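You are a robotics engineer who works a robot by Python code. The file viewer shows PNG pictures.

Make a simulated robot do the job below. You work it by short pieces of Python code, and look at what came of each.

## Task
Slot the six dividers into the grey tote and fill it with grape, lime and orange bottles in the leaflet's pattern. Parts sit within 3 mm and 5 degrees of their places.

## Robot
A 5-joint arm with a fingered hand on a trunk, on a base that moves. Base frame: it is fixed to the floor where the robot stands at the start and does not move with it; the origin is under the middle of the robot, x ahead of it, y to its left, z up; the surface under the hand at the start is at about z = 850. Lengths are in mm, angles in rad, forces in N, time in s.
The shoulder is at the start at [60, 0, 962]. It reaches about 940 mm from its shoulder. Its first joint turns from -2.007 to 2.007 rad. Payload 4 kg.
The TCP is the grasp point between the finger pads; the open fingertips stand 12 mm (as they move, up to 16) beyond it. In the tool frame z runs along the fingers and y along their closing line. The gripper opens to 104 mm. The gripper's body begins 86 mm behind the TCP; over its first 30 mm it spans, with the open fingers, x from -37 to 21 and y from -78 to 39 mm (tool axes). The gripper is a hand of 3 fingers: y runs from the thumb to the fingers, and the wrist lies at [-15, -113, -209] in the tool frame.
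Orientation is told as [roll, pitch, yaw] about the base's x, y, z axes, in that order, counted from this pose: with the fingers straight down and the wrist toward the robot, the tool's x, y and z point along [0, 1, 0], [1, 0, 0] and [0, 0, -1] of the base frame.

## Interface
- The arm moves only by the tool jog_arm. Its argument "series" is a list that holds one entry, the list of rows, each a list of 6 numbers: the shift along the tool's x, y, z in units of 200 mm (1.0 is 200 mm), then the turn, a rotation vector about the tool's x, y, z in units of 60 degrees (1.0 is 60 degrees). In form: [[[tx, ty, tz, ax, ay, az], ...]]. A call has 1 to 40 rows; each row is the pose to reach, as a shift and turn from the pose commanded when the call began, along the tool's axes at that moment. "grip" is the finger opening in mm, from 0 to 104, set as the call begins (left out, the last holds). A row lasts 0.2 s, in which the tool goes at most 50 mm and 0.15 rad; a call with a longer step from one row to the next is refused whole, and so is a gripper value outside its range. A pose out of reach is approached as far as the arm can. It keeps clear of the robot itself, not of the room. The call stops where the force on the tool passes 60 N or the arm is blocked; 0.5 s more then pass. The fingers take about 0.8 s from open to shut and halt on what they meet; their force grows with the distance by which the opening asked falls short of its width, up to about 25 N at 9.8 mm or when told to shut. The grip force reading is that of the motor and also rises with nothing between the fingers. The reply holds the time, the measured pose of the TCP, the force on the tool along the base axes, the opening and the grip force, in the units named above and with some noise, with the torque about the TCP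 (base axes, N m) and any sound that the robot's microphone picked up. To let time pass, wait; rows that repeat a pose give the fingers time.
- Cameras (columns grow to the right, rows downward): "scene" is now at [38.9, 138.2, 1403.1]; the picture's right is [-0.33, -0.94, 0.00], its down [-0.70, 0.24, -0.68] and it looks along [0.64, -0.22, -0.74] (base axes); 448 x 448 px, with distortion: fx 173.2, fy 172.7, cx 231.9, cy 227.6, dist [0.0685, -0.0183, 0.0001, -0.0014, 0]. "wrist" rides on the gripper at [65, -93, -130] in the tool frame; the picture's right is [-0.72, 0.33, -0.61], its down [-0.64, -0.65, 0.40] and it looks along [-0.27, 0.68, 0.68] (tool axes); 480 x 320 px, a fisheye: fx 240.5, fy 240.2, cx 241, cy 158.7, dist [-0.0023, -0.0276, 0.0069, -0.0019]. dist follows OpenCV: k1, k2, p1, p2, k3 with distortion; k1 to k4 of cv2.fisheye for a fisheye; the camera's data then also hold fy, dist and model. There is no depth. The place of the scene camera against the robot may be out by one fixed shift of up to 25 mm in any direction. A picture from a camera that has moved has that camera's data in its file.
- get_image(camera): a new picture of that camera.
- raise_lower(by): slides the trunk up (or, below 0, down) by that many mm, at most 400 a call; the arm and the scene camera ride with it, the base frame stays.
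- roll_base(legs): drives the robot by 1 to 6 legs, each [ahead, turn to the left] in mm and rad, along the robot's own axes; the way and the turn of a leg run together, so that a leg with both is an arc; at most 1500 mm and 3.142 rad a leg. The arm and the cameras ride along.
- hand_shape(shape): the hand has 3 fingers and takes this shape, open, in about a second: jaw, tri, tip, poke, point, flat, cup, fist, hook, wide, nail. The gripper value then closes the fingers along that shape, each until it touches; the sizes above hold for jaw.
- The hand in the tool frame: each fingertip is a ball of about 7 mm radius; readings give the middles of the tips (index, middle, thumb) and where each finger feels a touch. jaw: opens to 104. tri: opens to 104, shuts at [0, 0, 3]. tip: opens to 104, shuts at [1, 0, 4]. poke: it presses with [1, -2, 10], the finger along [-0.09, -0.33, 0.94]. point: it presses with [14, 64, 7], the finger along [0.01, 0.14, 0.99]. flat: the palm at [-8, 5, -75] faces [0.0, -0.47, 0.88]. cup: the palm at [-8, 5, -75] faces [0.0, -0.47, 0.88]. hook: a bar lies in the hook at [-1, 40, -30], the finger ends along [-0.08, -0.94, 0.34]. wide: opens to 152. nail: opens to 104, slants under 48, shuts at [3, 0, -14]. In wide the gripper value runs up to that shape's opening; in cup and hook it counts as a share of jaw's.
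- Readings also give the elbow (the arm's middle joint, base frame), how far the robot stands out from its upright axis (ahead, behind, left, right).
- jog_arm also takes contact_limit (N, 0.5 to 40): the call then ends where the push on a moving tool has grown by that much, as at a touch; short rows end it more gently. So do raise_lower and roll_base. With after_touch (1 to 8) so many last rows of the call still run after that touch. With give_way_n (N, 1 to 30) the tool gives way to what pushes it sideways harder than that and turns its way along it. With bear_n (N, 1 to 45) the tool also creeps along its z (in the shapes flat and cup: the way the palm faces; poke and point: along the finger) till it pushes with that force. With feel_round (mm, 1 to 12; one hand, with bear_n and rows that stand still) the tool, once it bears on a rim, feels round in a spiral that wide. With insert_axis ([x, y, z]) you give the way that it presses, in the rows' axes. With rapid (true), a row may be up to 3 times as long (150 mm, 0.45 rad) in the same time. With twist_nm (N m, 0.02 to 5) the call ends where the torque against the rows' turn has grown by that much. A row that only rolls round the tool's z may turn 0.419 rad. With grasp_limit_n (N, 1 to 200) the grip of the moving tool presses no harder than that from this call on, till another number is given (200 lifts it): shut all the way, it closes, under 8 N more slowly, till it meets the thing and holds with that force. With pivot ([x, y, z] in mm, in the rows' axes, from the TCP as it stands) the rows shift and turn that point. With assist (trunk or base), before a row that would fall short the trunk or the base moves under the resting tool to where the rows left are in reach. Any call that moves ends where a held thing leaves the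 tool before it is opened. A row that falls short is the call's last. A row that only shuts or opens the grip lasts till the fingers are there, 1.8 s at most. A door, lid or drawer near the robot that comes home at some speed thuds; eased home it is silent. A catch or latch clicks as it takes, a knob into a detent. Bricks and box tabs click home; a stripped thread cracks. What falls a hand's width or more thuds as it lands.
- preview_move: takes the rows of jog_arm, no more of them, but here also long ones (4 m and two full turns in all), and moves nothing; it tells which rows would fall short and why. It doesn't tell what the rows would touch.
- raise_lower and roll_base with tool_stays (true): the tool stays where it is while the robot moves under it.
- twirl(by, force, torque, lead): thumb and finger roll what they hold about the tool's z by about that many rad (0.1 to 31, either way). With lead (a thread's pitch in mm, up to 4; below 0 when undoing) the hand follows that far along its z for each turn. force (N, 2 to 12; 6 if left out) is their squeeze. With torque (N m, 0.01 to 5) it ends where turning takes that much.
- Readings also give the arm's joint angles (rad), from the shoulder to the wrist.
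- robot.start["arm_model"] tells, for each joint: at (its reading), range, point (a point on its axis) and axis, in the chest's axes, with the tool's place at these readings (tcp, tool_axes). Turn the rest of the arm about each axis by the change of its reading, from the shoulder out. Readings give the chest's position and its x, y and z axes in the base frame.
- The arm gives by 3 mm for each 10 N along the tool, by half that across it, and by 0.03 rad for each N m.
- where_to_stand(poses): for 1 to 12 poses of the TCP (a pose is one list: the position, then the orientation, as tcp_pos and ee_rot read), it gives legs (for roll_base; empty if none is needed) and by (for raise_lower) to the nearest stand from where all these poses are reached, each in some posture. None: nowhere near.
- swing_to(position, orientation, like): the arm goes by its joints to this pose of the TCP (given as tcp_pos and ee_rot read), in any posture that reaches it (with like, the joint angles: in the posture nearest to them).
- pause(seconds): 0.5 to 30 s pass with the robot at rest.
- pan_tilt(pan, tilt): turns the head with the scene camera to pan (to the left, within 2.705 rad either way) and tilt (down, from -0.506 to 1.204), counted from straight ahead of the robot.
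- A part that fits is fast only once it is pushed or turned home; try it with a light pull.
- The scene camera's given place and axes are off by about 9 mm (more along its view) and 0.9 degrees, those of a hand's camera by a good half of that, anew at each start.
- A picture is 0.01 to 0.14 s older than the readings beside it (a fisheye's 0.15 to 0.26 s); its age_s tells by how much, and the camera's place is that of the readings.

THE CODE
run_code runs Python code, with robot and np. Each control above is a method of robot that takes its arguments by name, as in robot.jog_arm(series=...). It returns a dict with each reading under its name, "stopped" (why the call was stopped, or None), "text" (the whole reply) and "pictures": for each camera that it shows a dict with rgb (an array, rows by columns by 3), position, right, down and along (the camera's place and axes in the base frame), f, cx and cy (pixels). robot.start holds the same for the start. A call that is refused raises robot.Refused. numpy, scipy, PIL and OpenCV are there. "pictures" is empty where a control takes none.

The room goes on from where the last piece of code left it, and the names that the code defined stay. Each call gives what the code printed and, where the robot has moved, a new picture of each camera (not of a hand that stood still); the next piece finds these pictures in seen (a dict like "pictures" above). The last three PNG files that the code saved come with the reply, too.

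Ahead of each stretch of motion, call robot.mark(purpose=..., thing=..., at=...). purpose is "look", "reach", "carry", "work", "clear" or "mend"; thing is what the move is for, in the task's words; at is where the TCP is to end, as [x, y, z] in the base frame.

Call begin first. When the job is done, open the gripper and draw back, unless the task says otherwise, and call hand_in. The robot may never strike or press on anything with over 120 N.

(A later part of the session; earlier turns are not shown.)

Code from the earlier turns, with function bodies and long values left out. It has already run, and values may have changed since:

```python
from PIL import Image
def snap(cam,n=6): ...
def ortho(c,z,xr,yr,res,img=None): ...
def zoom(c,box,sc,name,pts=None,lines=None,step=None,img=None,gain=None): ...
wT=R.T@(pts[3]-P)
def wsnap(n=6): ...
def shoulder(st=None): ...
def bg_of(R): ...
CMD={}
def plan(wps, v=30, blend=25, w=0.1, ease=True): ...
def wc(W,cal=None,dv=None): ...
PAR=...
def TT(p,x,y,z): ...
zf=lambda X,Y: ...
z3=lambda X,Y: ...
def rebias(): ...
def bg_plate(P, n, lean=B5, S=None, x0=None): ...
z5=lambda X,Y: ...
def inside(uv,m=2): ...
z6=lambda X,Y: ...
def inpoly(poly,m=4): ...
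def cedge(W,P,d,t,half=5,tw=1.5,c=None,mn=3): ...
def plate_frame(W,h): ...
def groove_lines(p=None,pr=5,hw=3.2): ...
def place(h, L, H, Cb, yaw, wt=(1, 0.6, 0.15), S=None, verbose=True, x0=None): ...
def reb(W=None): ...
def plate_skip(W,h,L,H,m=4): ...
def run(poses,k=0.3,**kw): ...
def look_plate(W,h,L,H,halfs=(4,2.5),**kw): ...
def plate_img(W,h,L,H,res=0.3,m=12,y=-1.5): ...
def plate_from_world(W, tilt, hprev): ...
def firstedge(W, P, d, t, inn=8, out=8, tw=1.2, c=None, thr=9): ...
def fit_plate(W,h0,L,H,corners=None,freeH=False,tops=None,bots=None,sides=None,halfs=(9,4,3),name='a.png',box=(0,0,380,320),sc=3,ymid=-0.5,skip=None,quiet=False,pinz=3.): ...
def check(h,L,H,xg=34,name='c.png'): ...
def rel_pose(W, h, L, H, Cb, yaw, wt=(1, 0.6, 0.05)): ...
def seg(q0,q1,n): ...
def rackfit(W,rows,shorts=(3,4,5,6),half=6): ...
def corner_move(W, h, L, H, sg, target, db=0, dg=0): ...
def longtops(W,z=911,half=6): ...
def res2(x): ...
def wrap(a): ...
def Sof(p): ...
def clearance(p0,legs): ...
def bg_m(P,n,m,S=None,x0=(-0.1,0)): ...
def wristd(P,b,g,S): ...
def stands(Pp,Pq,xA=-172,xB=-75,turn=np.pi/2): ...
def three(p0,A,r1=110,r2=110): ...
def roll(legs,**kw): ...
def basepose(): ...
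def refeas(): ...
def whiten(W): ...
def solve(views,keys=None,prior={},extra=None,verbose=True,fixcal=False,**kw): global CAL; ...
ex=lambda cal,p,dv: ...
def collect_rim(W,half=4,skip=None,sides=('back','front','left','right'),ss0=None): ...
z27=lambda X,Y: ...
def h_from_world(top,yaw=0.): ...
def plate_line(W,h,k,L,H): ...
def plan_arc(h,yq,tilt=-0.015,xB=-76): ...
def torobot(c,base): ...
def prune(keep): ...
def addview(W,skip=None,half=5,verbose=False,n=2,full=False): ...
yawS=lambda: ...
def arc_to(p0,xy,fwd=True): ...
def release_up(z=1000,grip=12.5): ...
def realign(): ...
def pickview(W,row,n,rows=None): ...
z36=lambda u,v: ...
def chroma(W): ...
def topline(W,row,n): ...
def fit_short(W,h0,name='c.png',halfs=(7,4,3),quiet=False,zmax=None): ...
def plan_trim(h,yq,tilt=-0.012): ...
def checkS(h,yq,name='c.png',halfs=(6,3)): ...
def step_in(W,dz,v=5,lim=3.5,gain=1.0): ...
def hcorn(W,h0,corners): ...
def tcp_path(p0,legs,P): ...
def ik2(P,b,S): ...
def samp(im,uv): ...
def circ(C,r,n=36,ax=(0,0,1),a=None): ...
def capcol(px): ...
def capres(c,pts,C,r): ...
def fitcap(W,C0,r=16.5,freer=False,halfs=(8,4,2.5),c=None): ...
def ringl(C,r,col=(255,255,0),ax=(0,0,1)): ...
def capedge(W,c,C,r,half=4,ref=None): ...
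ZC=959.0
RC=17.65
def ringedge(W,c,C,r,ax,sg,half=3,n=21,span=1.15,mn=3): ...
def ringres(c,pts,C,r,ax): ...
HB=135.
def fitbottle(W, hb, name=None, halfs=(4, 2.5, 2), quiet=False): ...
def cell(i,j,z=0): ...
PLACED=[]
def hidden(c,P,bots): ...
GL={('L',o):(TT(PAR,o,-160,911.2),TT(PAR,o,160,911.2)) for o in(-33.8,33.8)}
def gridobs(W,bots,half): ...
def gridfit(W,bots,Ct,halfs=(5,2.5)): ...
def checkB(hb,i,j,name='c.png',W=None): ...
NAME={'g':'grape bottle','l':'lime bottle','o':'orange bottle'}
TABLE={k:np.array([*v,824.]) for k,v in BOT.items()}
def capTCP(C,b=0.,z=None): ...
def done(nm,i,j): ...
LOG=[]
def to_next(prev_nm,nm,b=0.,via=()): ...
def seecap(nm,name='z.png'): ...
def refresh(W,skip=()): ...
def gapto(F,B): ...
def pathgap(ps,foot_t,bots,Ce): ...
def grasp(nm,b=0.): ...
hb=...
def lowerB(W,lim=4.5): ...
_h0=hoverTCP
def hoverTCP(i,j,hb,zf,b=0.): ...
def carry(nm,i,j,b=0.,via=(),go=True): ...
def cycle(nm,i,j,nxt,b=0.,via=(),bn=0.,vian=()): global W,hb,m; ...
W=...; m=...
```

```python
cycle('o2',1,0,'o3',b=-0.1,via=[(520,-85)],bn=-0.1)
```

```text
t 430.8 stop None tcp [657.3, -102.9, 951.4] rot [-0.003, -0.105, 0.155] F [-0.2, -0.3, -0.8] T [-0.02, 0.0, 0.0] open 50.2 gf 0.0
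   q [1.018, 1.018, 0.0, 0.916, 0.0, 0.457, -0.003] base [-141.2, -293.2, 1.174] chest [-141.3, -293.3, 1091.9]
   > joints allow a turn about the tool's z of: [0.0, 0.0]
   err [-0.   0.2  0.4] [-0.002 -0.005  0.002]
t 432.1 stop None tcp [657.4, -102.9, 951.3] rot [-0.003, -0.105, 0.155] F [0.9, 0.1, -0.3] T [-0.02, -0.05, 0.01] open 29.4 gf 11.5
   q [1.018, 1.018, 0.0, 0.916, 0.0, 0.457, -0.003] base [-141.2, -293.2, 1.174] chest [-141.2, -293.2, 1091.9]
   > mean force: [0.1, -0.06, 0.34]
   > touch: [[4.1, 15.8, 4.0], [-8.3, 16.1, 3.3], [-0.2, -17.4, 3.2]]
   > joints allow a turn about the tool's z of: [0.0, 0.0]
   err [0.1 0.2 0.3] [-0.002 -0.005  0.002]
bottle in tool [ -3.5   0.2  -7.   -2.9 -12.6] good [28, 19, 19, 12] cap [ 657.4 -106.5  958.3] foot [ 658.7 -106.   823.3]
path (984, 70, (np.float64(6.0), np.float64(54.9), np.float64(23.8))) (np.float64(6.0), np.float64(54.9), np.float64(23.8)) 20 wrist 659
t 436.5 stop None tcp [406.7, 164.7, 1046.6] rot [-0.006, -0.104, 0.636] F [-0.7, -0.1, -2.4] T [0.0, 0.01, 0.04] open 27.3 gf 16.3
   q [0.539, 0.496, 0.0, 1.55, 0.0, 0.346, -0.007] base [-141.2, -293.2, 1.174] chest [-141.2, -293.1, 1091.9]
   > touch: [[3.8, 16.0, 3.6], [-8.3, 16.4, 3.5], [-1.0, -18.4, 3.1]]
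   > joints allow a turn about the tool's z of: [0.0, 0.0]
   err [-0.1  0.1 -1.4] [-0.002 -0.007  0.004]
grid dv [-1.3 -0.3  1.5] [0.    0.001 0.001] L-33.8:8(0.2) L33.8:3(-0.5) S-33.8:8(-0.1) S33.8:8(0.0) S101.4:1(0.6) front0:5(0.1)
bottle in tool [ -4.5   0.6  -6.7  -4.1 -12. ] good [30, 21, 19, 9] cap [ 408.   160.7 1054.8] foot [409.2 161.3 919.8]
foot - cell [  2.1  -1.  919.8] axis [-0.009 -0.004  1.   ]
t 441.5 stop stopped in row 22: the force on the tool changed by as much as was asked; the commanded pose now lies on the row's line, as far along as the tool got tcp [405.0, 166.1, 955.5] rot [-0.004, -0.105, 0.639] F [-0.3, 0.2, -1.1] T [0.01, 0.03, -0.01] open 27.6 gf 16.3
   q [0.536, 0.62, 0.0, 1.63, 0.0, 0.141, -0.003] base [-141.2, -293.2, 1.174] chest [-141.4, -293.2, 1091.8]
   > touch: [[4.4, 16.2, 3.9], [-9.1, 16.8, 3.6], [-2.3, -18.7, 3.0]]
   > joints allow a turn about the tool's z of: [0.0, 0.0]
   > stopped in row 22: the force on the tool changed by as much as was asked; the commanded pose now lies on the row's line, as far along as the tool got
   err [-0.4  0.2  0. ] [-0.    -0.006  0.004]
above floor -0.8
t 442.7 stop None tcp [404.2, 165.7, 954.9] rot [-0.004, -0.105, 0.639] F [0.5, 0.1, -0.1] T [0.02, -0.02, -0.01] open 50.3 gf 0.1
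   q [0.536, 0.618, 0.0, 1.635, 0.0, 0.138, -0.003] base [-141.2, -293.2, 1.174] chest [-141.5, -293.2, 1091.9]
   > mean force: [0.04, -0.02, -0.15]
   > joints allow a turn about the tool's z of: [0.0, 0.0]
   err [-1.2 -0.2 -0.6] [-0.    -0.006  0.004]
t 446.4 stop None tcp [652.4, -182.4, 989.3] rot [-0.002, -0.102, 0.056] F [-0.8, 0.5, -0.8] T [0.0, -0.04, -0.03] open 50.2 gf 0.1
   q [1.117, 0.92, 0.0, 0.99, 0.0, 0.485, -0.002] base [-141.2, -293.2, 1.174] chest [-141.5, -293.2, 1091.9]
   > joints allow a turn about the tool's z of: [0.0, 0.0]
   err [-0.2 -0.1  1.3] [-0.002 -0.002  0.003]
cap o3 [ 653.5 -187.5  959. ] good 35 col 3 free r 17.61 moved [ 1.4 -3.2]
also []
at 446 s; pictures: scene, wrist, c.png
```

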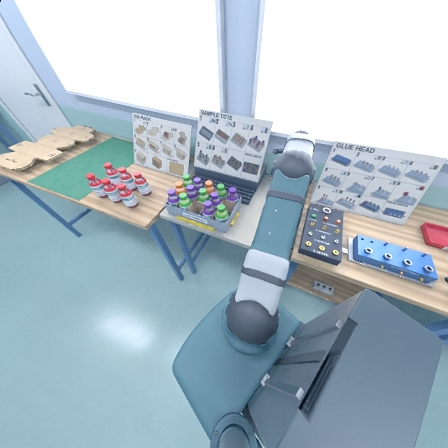

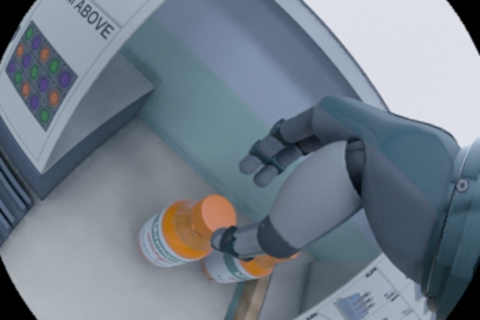

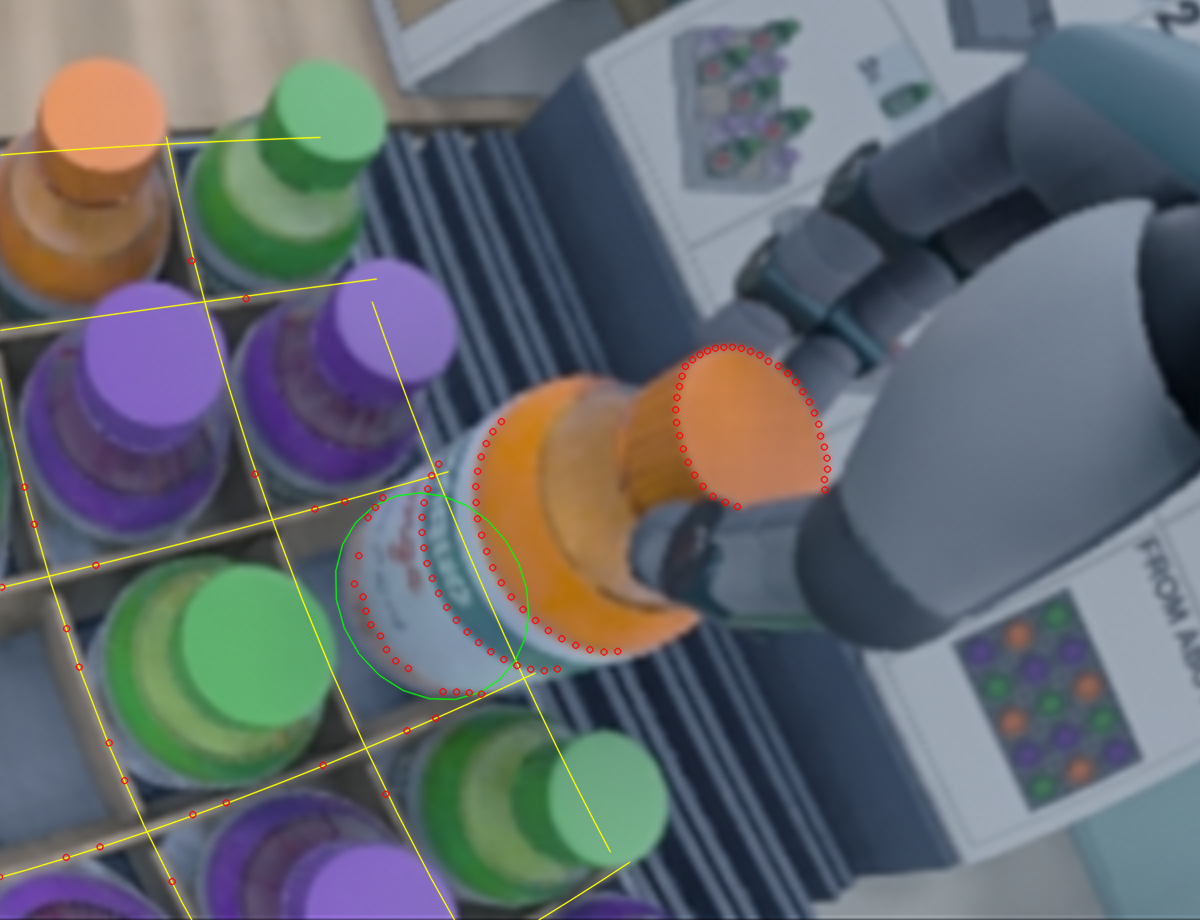

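```python
def hoverTCP(i,j,hb,zf,b=0.):return _h0(i,j,hb,zf,b)+[1.0,0.4,0]
TABLE['o4'][:2]=(681,-270.5)
cycle('o3',-1,0,'o4',b=-0.1,via=[(490,-40)],bn=-0.1)
```

```text
t 448.1 stop None tcp [654.6, -185.7, 950.6] rot [0.0, -0.102, 0.05] F [-0.6, 0.2, 0.2] T [0.02, -0.02, 0.02] open 50.2 gf 0.1
   q [1.121, 0.965, 0.0, 1.014, 0.0, 0.414, 0.002] base [-141.2, -293.2, 1.174] chest [-141.3, -293.3, 1091.9]
   > joints allow a turn about the tool's z of: [0.0, 0.0]
   err [ 0.5 -0.3 -0.2] [ 0.    -0.002  0.002]
t 449.4 stop None tcp [654.6, -185.8, 950.7] rot [0.0, -0.102, 0.05] F [0.3, -1.0, -0.2] T [0.04, 0.01, 0.0] open 27.9 gf 11.5
   q [1.121, 0.965, 0.0, 1.014, 0.0, 0.414, 0.002] base [-141.2, -293.2, 1.174] chest [-141.3, -293.3, 1091.9]
   > touch: [[4.7, 16.8, 4.2], [-9.6, 15.4, 3.4], [-0.3, -17.5, 4.0]]
   > joints allow a turn about the tool's z of: [0.0, 0.0]
   err [ 0.5 -0.4 -0.1] [ 0.    -0.002  0.002]
bottle in tool [ -2.    0.1  -7.2  -2.1 -14.1] good [29, 21, 20, 20] cap [ 654.  -187.9  957.9] foot [ 653.6 -187.9  822.9]
path (984, 70, (np.float64(5.2), np.float64(54.8), np.float64(54.8))) (np.float64(5.2), np.float64(54.8), np.float64(54.8)) 23 wrist 646
t 454.3 stop None tcp [271.8, 165.6, 1046.7] rot [-0.003, -0.103, 0.776] F [-0.1, -0.5, -2.7] T [0.02, -0.02, 0.04] open 25.0 gf 16.0
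   q [0.394, 0.229, 0.0, 1.943, 0.0, 0.22, -0.002] base [-141.2, -293.2, 1.174] chest [-141.3, -293.0, 1091.9]
   > touch: [[4.1, 16.7, 3.5], [-8.1, 15.3, 4.5], [1.4, -17.8, 3.9]]
   > joints allow a turn about the tool's z of: [0.0, 0.0]
   err [-0.7  0.  -1.1] [-0.    -0.004  0.001]
grid dv [-1.1  0.2  0.8] [-0.  0.  0.] L33.8:1(-0.1) S-101.4:1(-0.8) S-33.8:4(-0.2) S33.8:1(0.3) S101.4:1(1.2) front0:12(-0.0)
bottle in tool [ -2.2   0.8  -6.4  -1.3 -13.8] good [19, 21, 20, 16] cap [ 272.3  164.3 1053.9] foot [271.5 164.1 918.9]
foot - cell [ -0.5   1.4 918.9] axis [0.006 0.001 1.   ]
t 459.3 stop stopped in row 22: the force on the tool changed by as much as was asked; the commanded pose now lies on the row's line, as far along as the tool got tcp [273.3, 164.0, 956.2] rot [-0.005, -0.103, 0.776] F [0.8, 0.3, -0.6] T [-0.01, 0.0, -0.01] open 25.0 gf 16.1
   q [0.398, 0.386, 0.0, 2.023, 0.0, -0.017, -0.003] base [-141.2, -293.2, 1.174] chest [-141.4, -293.1, 1091.9]
   > touch: [[4.1, 17.8, 3.9], [-8.3, 14.6, 3.8], [1.2, -17.9, 4.1]]
   > joints allow a turn about the tool's z of: [0.0, 0.0]
   > stopped in row 22: the force on the tool changed by as much as was asked; the commanded pose now lies on the row's line, as far along as the tool got
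   err [ 0.8 -0.1  0. ] [-0.002 -0.006  0.003]
above floor -0.4
t 460.4 stop None tcp [273.2, 164.1, 956.0] rot [-0.005, -0.103, 0.776] F [0.0, -0.1, 0.0] T [0.0, 0.02, 0.01] open 50.0 gf 0.1
   q [0.398, 0.386, 0.0, 2.023, 0.0, -0.017, -0.003] base [-141.2, -293.2, 1.174] chest [-141.5, -293.2, 1091.9]
   > mean force: [0.18, 0.27, -0.16]
   > joints allow a turn about the tool's z of: [0.0, 0.0]
   err [ 0.7  0.  -0.2] [-0.002 -0.006  0.003]
t 465.0 stop None tcp [681.6, -269.1, 988.2] rot [0.003, -0.103, -0.06] F [0.2, 0.4, -1.0] T [0.01, -0.02, -0.05] open 49.9 gf 0.1
   q [1.227, 1.051, 0.0, 0.747, 0.0, 0.595, 0.003] base [-141.2, -293.2, 1.174] chest [-141.4, -293.3, 1091.9]
   > joints allow a turn about the tool's z of: [0.0, 0.0]
   err [-0.2 -0.6  0.2] [ 0.003 -0.003 -0.003]
cap o4 [ 682.3 -271.7  959. ] good 37 col 3 free r 17.67 moved [ 1.3 -1.2]
also []
at 465 s; pictures: scene, wrist, c.png
```

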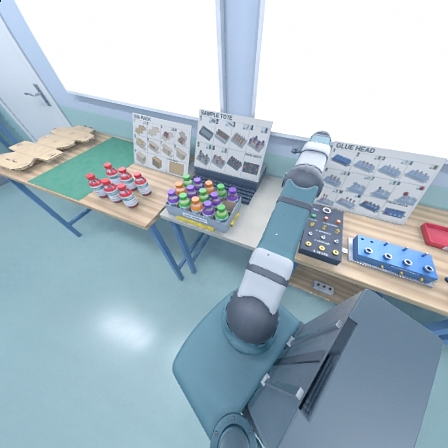

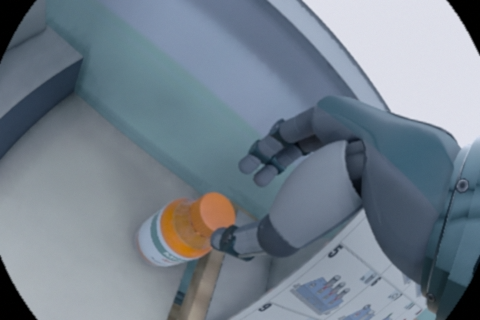

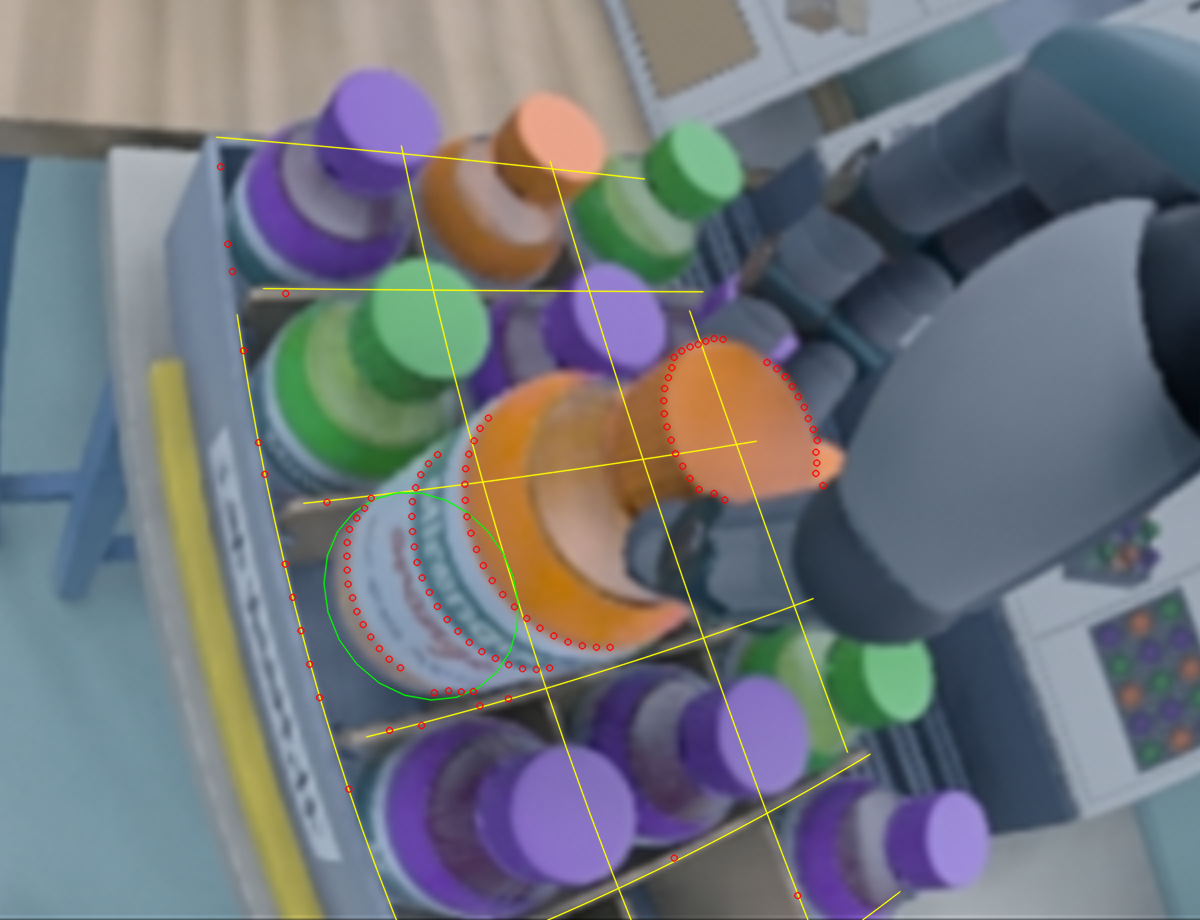

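```python
cycle('o4',0,-2,None,b=-0.1,via=[(500,-115)])
```

```text
t 466.2 stop None tcp [683.6, -268.0, 950.9] rot [0.003, -0.103, -0.06] F [0.4, 0.4, -0.5] T [0.0, -0.04, -0.01] open 49.9 gf 0.1
   q [1.227, 1.094, 0.0, 0.77, 0.0, 0.529, 0.003] base [-141.2, -293.2, 1.174] chest [-141.3, -293.3, 1091.9]
   > joints allow a turn about the tool's z of: [0.0, 0.0]
   err [ 0.5  1.5 -0.1] [ 0.003 -0.003 -0.002]
t 467.7 stop None tcp [683.7, -267.9, 951.2] rot [0.003, -0.103, -0.06] F [0.1, -0.3, 0.1] T [-0.02, -0.01, -0.01] open 26.1 gf 16.2
   q [1.227, 1.093, 0.0, 0.77, 0.0, 0.529, 0.003] base [-141.2, -293.2, 1.174] chest [-141.3, -293.3, 1091.9]
   > mean force: [0.27, 0.26, 0.09]
   > touch: [[5.1, 14.7, 3.8], [-9.1, 14.8, 3.0], [-0.8, -19.4, 4.9]]
   > joints allow a turn about the tool's z of: [0.0, 0.0]
   err [0.6 1.6 0.2] [ 0.003 -0.003 -0.002]
bottle in tool [ -4.2   0.1  -6.9  -3.2 -14.5] good [24, 21, 19, 21] cap [ 682.8 -272.   958.1] foot [ 682.2 -270.6  823.1]
path (984, 70, (np.float64(5.2), np.float64(56.3), np.float64(112.1))) (np.float64(5.2), np.float64(56.3), np.float64(112.1)) 22 wrist 674
t 472.6 stop None tcp [339.7, 31.5, 1047.8] rot [-0.003, -0.104, 0.506] F [-0.1, -0.2, -3.4] T [-0.01, 0.01, 0.01] open 25.6 gf 15.9
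   q [0.667, 0.15, 0.0, 2.046, 0.0, 0.199, -0.002] base [-141.2, -293.2, 1.174] chest [-141.4, -293.2, 1091.9]
   > touch: [[4.6, 14.8, 3.8], [-10.4, 14.6, 2.4], [-0.2, -19.2, 4.1]]
   > joints allow a turn about the tool's z of: [0.0, 0.0]
   err [-0.4  0.2 -0.3] [-0.001 -0.005  0.003]
grid dv [-1.7 -0.5  0. ] [-0.     0.001 -0.   ] L-33.8:2(0.3) L33.8:1(0.2) S-101.4:4(-0.0) S-33.8:3(0.2) S33.8:1(0.2) front0:9(-0.1) right0:3(-0.1)
bottle in tool [ -4.5  -0.6  -6.8  -2.4 -12.5] good [12, 21, 20, 8] cap [ 339.1   26.5 1054.5] foot [340.   28.9 919.6]
foot - cell [  0.9   1.6 919.6] axis [-0.007 -0.018  1.   ]
t 477.4 stop stopped in row 22: the force on the tool changed by as much as was asked; the commanded pose now lies on the row's line, as far along as the tool got tcp [338.7, 30.4, 957.8] rot [-0.003, -0.104, 0.506] F [0.5, -0.1, -1.3] T [0.01, 0.0, 0.0] open 24.5 gf 16.0
   q [0.668, 0.318, 0.0, 2.131, 0.0, -0.054, -0.003] base [-141.2, -293.2, 1.174] chest [-141.4, -293.2, 1091.8]
   > touch: [[5.1, 14.6, 4.1], [-10.3, 14.9, 3.2], [-1.3, -18.2, 4.3]]
   > joints allow a turn about the tool's z of: [0.0, 0.0]
   > stopped in row 22: the force on the tool changed by as much as was asked; the commanded pose now lies on the row's line, as far along as the tool got
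   err [-0.9 -0.5  0. ] [-0.001 -0.005  0.003]
above floor 1.6
at 477 s; pictures: scene, wrist, c.png
```

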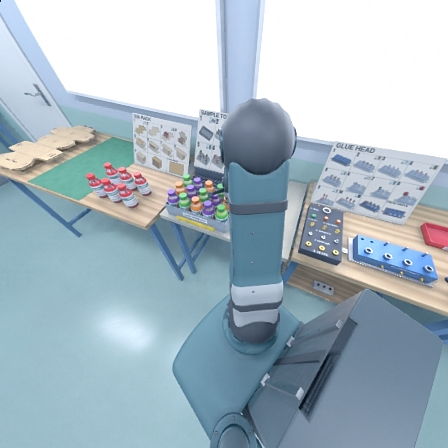

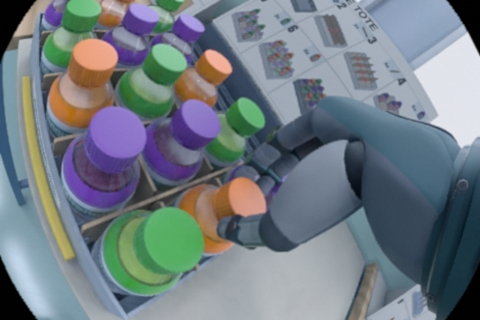

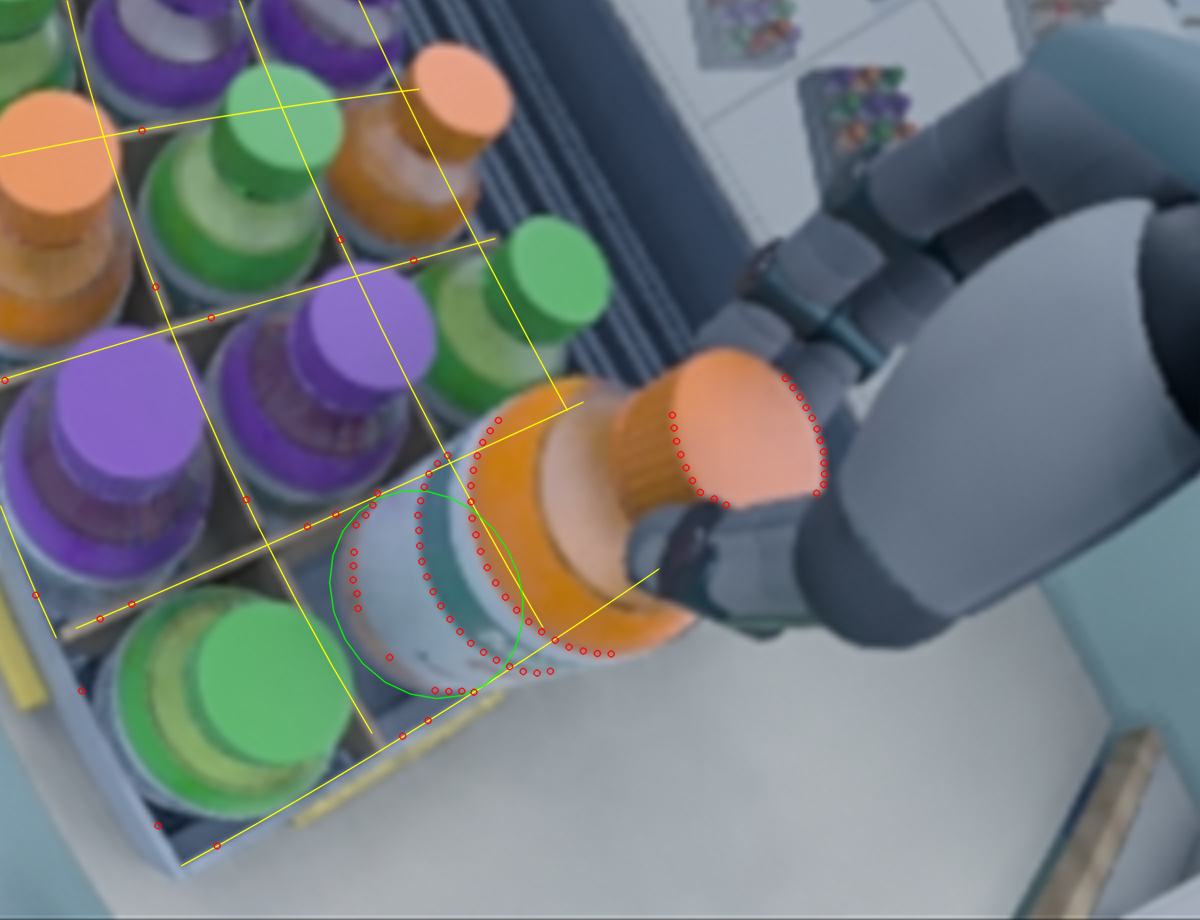

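```python
x,y,z=CMD['P'];b0,g0,_=bg_of(CMD['R'])
robot.mark(purpose="clear", thing="orange bottle", at=[360.0,-20.0,1130.0])
r=run(seg([x,y,z,b0,g0],[x,y,z,b0,g0],1),grip=50,k=0)
r=run(plan([[x,y,z+22,b0,g0,14],[x,y,1050,b0,g0,28],[360,-20,1130,0,0,28]],blend=30),k=0.5)
W=wsnap(10);WF=W;SF=snap('scene')
ob=gridfit(W,PLACED,TT(PAR,0,0,0),halfs=(4,2.5));c=wc(W);pts=[];rows=[]
for nm,i,j in LOG:
    C=cell(i,j,ZC+4)
    try:m=fitcap(W,C,r=RC,halfs=(4,2.5),c=c)
    except Exception as e:m=None
    if m is None:print(nm,i,j,'not seen');continue
    m2=fitcap(W,m['C'],r=RC,freer=True,halfs=(2.5,),c=c);pts+=list(m['pts']);rows.append((i,j,*(m['C']-C)[:2]))
    print(nm,i,j,'colour','xglo'[m['col']],'off',(m['C']-C)[:2].round(1),'r',round(m2['r'],2),'good',m['good'])
zoom(c,(0,0,300,300),4,'z.png',pts=[o[1] for o in ob],lines=[(*v,(255,255,0)) for v in GL.values()]);zoom(SF,(70,95,330,245),5,'y.png');
```

```text
t 478.6 stop None tcp [338.8, 30.5, 957.7] rot [-0.003, -0.104, 0.506] F [-0.2, 0.2, 0.7] T [0.0, 0.02, 0.03] open 50.7 gf 0.1
   q [0.667, 0.318, 0.0, 2.131, 0.0, -0.056, -0.003] base [-141.2, -293.2, 1.174] chest [-141.5, -293.3, 1091.9]
   > mean force: [-0.13, 0.21, 0.01]
   > joints allow a turn about the tool's z of: [0.0, 0.0]
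   err [-0.8 -0.4 -0.1] [-0.001 -0.005  0.003]
t 480.9 stop None tcp [358.7, -20.5, 1128.9] rot [-0.004, 0.0, 0.404] F [1.0, 1.4, 0.1] T [-0.01, 0.01, 0.01] open 50.1 gf 0.1
   q [0.77, 0.084, 0.0, 1.845, 0.0, 0.567, -0.003] base [-141.2, -293.2, 1.174] chest [-141.5, -293.3, 1091.9]
   > joints allow a turn about the tool's z of: [0.0, 0.0]
   err [-1.3 -0.5 -1.1] [-0.004 -0.002  0.005]
grid dv [-2.2  1.3 -0.1] [0.001 0.001 0.   ] L-33.8:7(0.2) L33.8:2(0.0) S-101.4:4(-0.0) S-33.8:2(0.2) S33.8:1(0.1) front0:5(-0.4) right0:4(-0.1)
g1 -1 2 colour g off [ 0.2 -1.7] r 17.64 good 48
Traceback (most recent call last):
  File "code153", line 7, in <module>
    for nm,i,j in LOG:
        ^^^^^^
ValueError: too many values to unpack (expected 3)
at 481 s; pictures: scene, wrist
```

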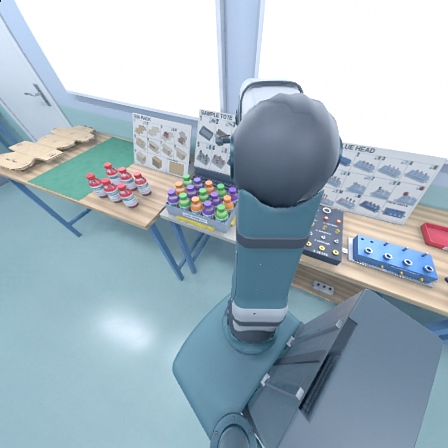

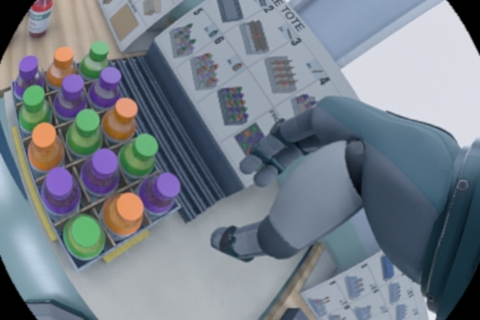

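```python
pts=[];rows=[]
want={1:'lgolg',0:'oglgo',-1:'glogl'}
for i in(1,0,-1):
  for j in(2,1,0,-1,-2):
    C=cell(i,j,ZC+4)
    try:m=fitcap(W,C,r=RC,halfs=(4,2.5),c=c)
    except Exception as e:m=None
    if m is None:print(i,j,'not seen');continue
    m2=fitcap(W,m['C'],r=RC,freer=True,halfs=(2.5,),c=c);pts+=list(m['pts']);rows.append((i,j,*(m['C']-C)[:2]))
    print(i,j,'want',want[i][2-j],'is','xglo'[m['col']],'off',(m['C']-C)[:2].round(1),'r',round(m2['r'],2),'good',m['good'])
rows=np.array(rows);print('mean',rows[:,2:].mean(0).round(2))
zoom(c,(0,20,230,290),4.5,'z.png',pts=pts,lines=[(*v,(255,255,0)) for v in GL.values()]);zoom(SF,(70,95,330,245),5,'y.png');
Image.fromarray(ortho(c,963,(215,465),(-30,355),0.4)).save('x.png')
```

```text
1 2 want l is l off [-0.9 -2.4] r 17.13 good 42
1 1 want g is g off [-1.2 -1.1] r 17.66 good 48
1 0 want o is o off [-0.4 -0.2] r 18.0 good 48
1 -1 want l is l off [0.8 0. ] r 17.98 good 44
1 -2 want g is g off [-0.1  1.8] r 17.92 good 47
0 2 want o is o off [-1.9 -1.2] r 17.37 good 44
0 1 want g is g off [-0.6  0.5] r 17.85 good 46
0 0 want l is l off [ 1.5 -1. ] r 17.94 good 47
0 -1 want g is g off [0.1 0.8] r 17.95 good 44
0 -2 want o is o off [1.7 1.2] r 17.94 good 46
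-1 2 want g is g off [ 0.2 -1.7] r 17.64 good 48
-1 1 want l is l off [0.3 0.1] r 18.09 good 46
-1 0 want o is o off [0.8 0.4] r 17.98 good 47
-1 -1 want g is g off [-1.3  1.5] r 18.04 good 42
-1 -2 want l is l off [1.7 1.1] r 18.02 good 45
mean [ 0.04 -0.02]
at 481 s; pictures: z.png, y.png, x.png
```

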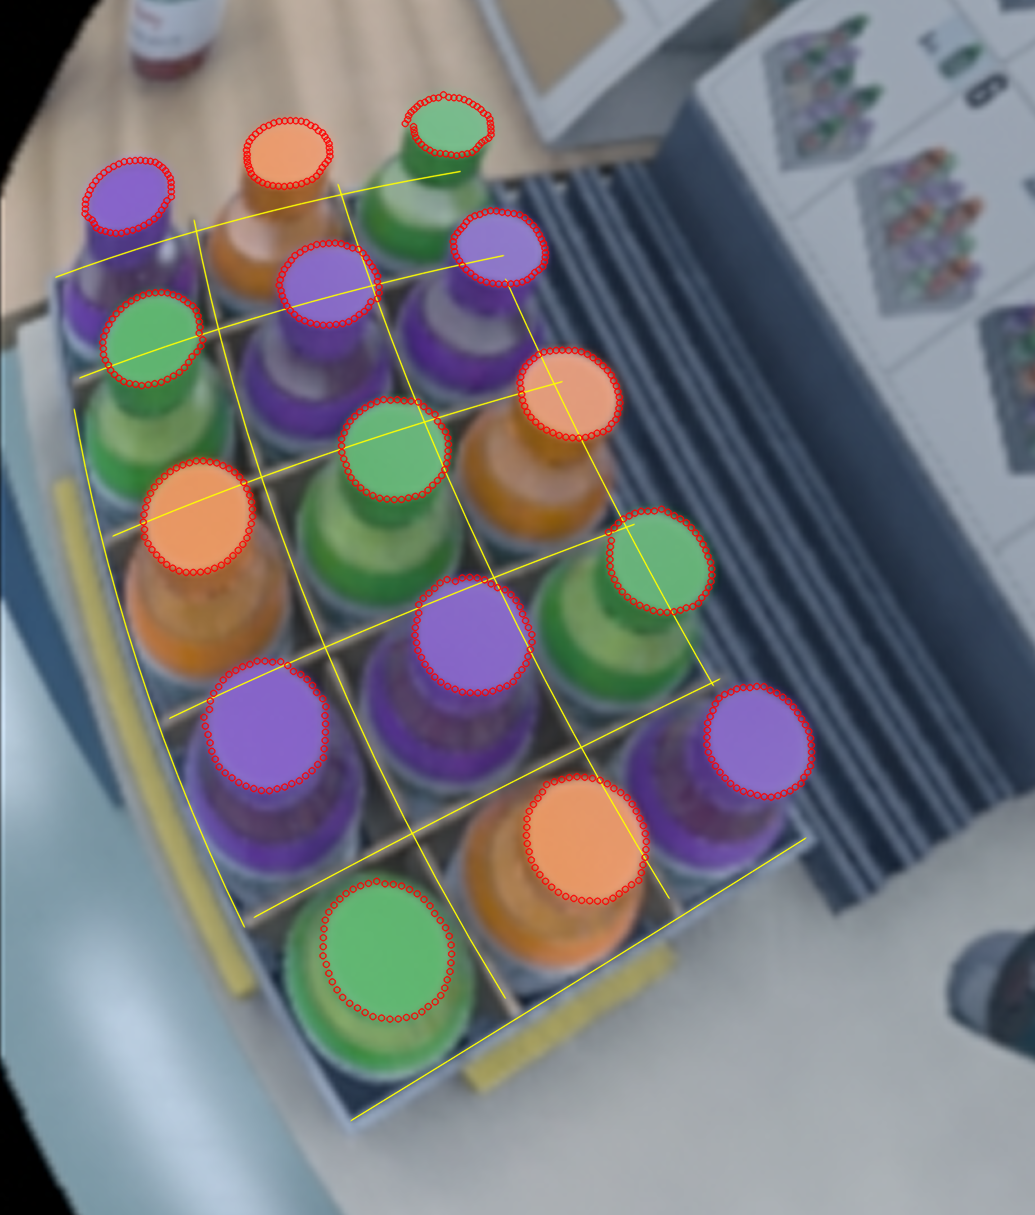

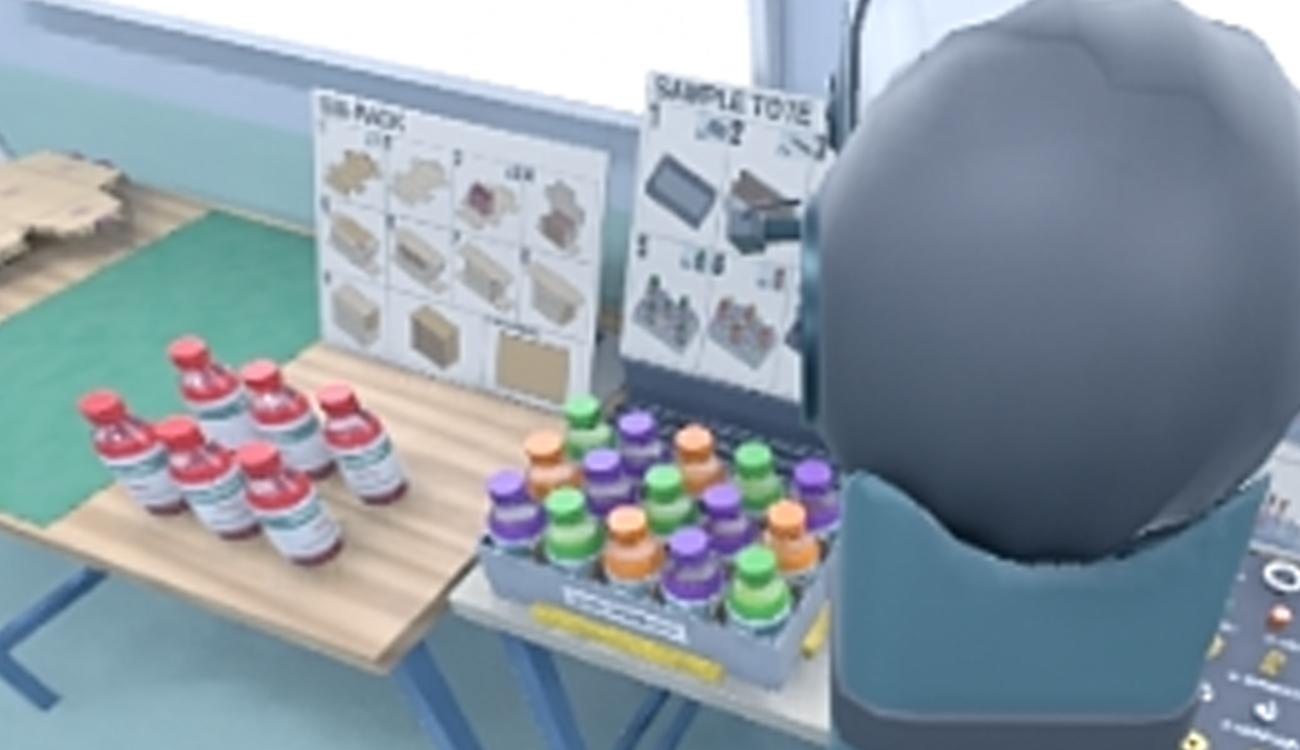

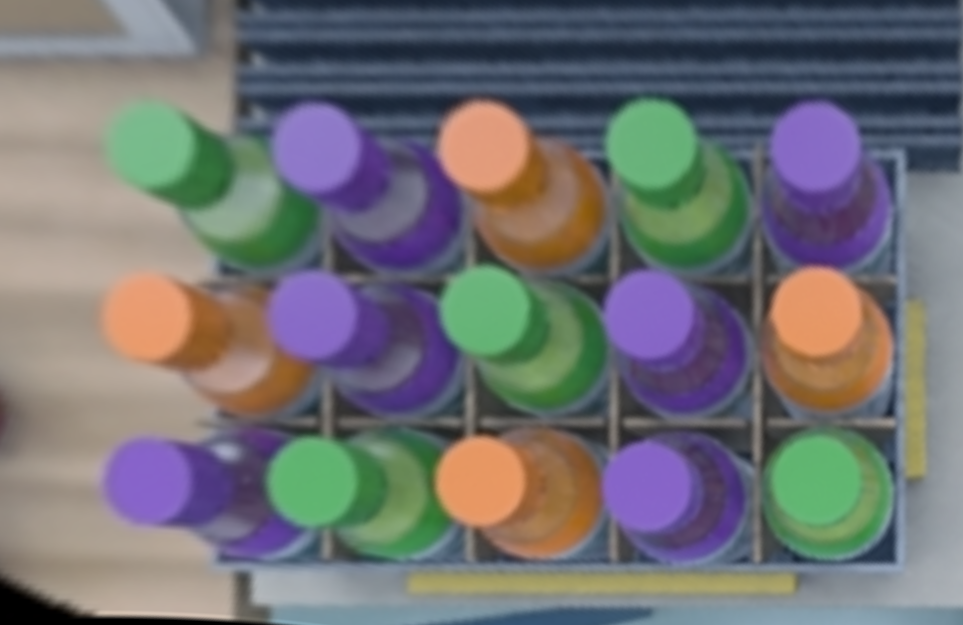

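Request:
hand_in()

```text
Handed in.
```

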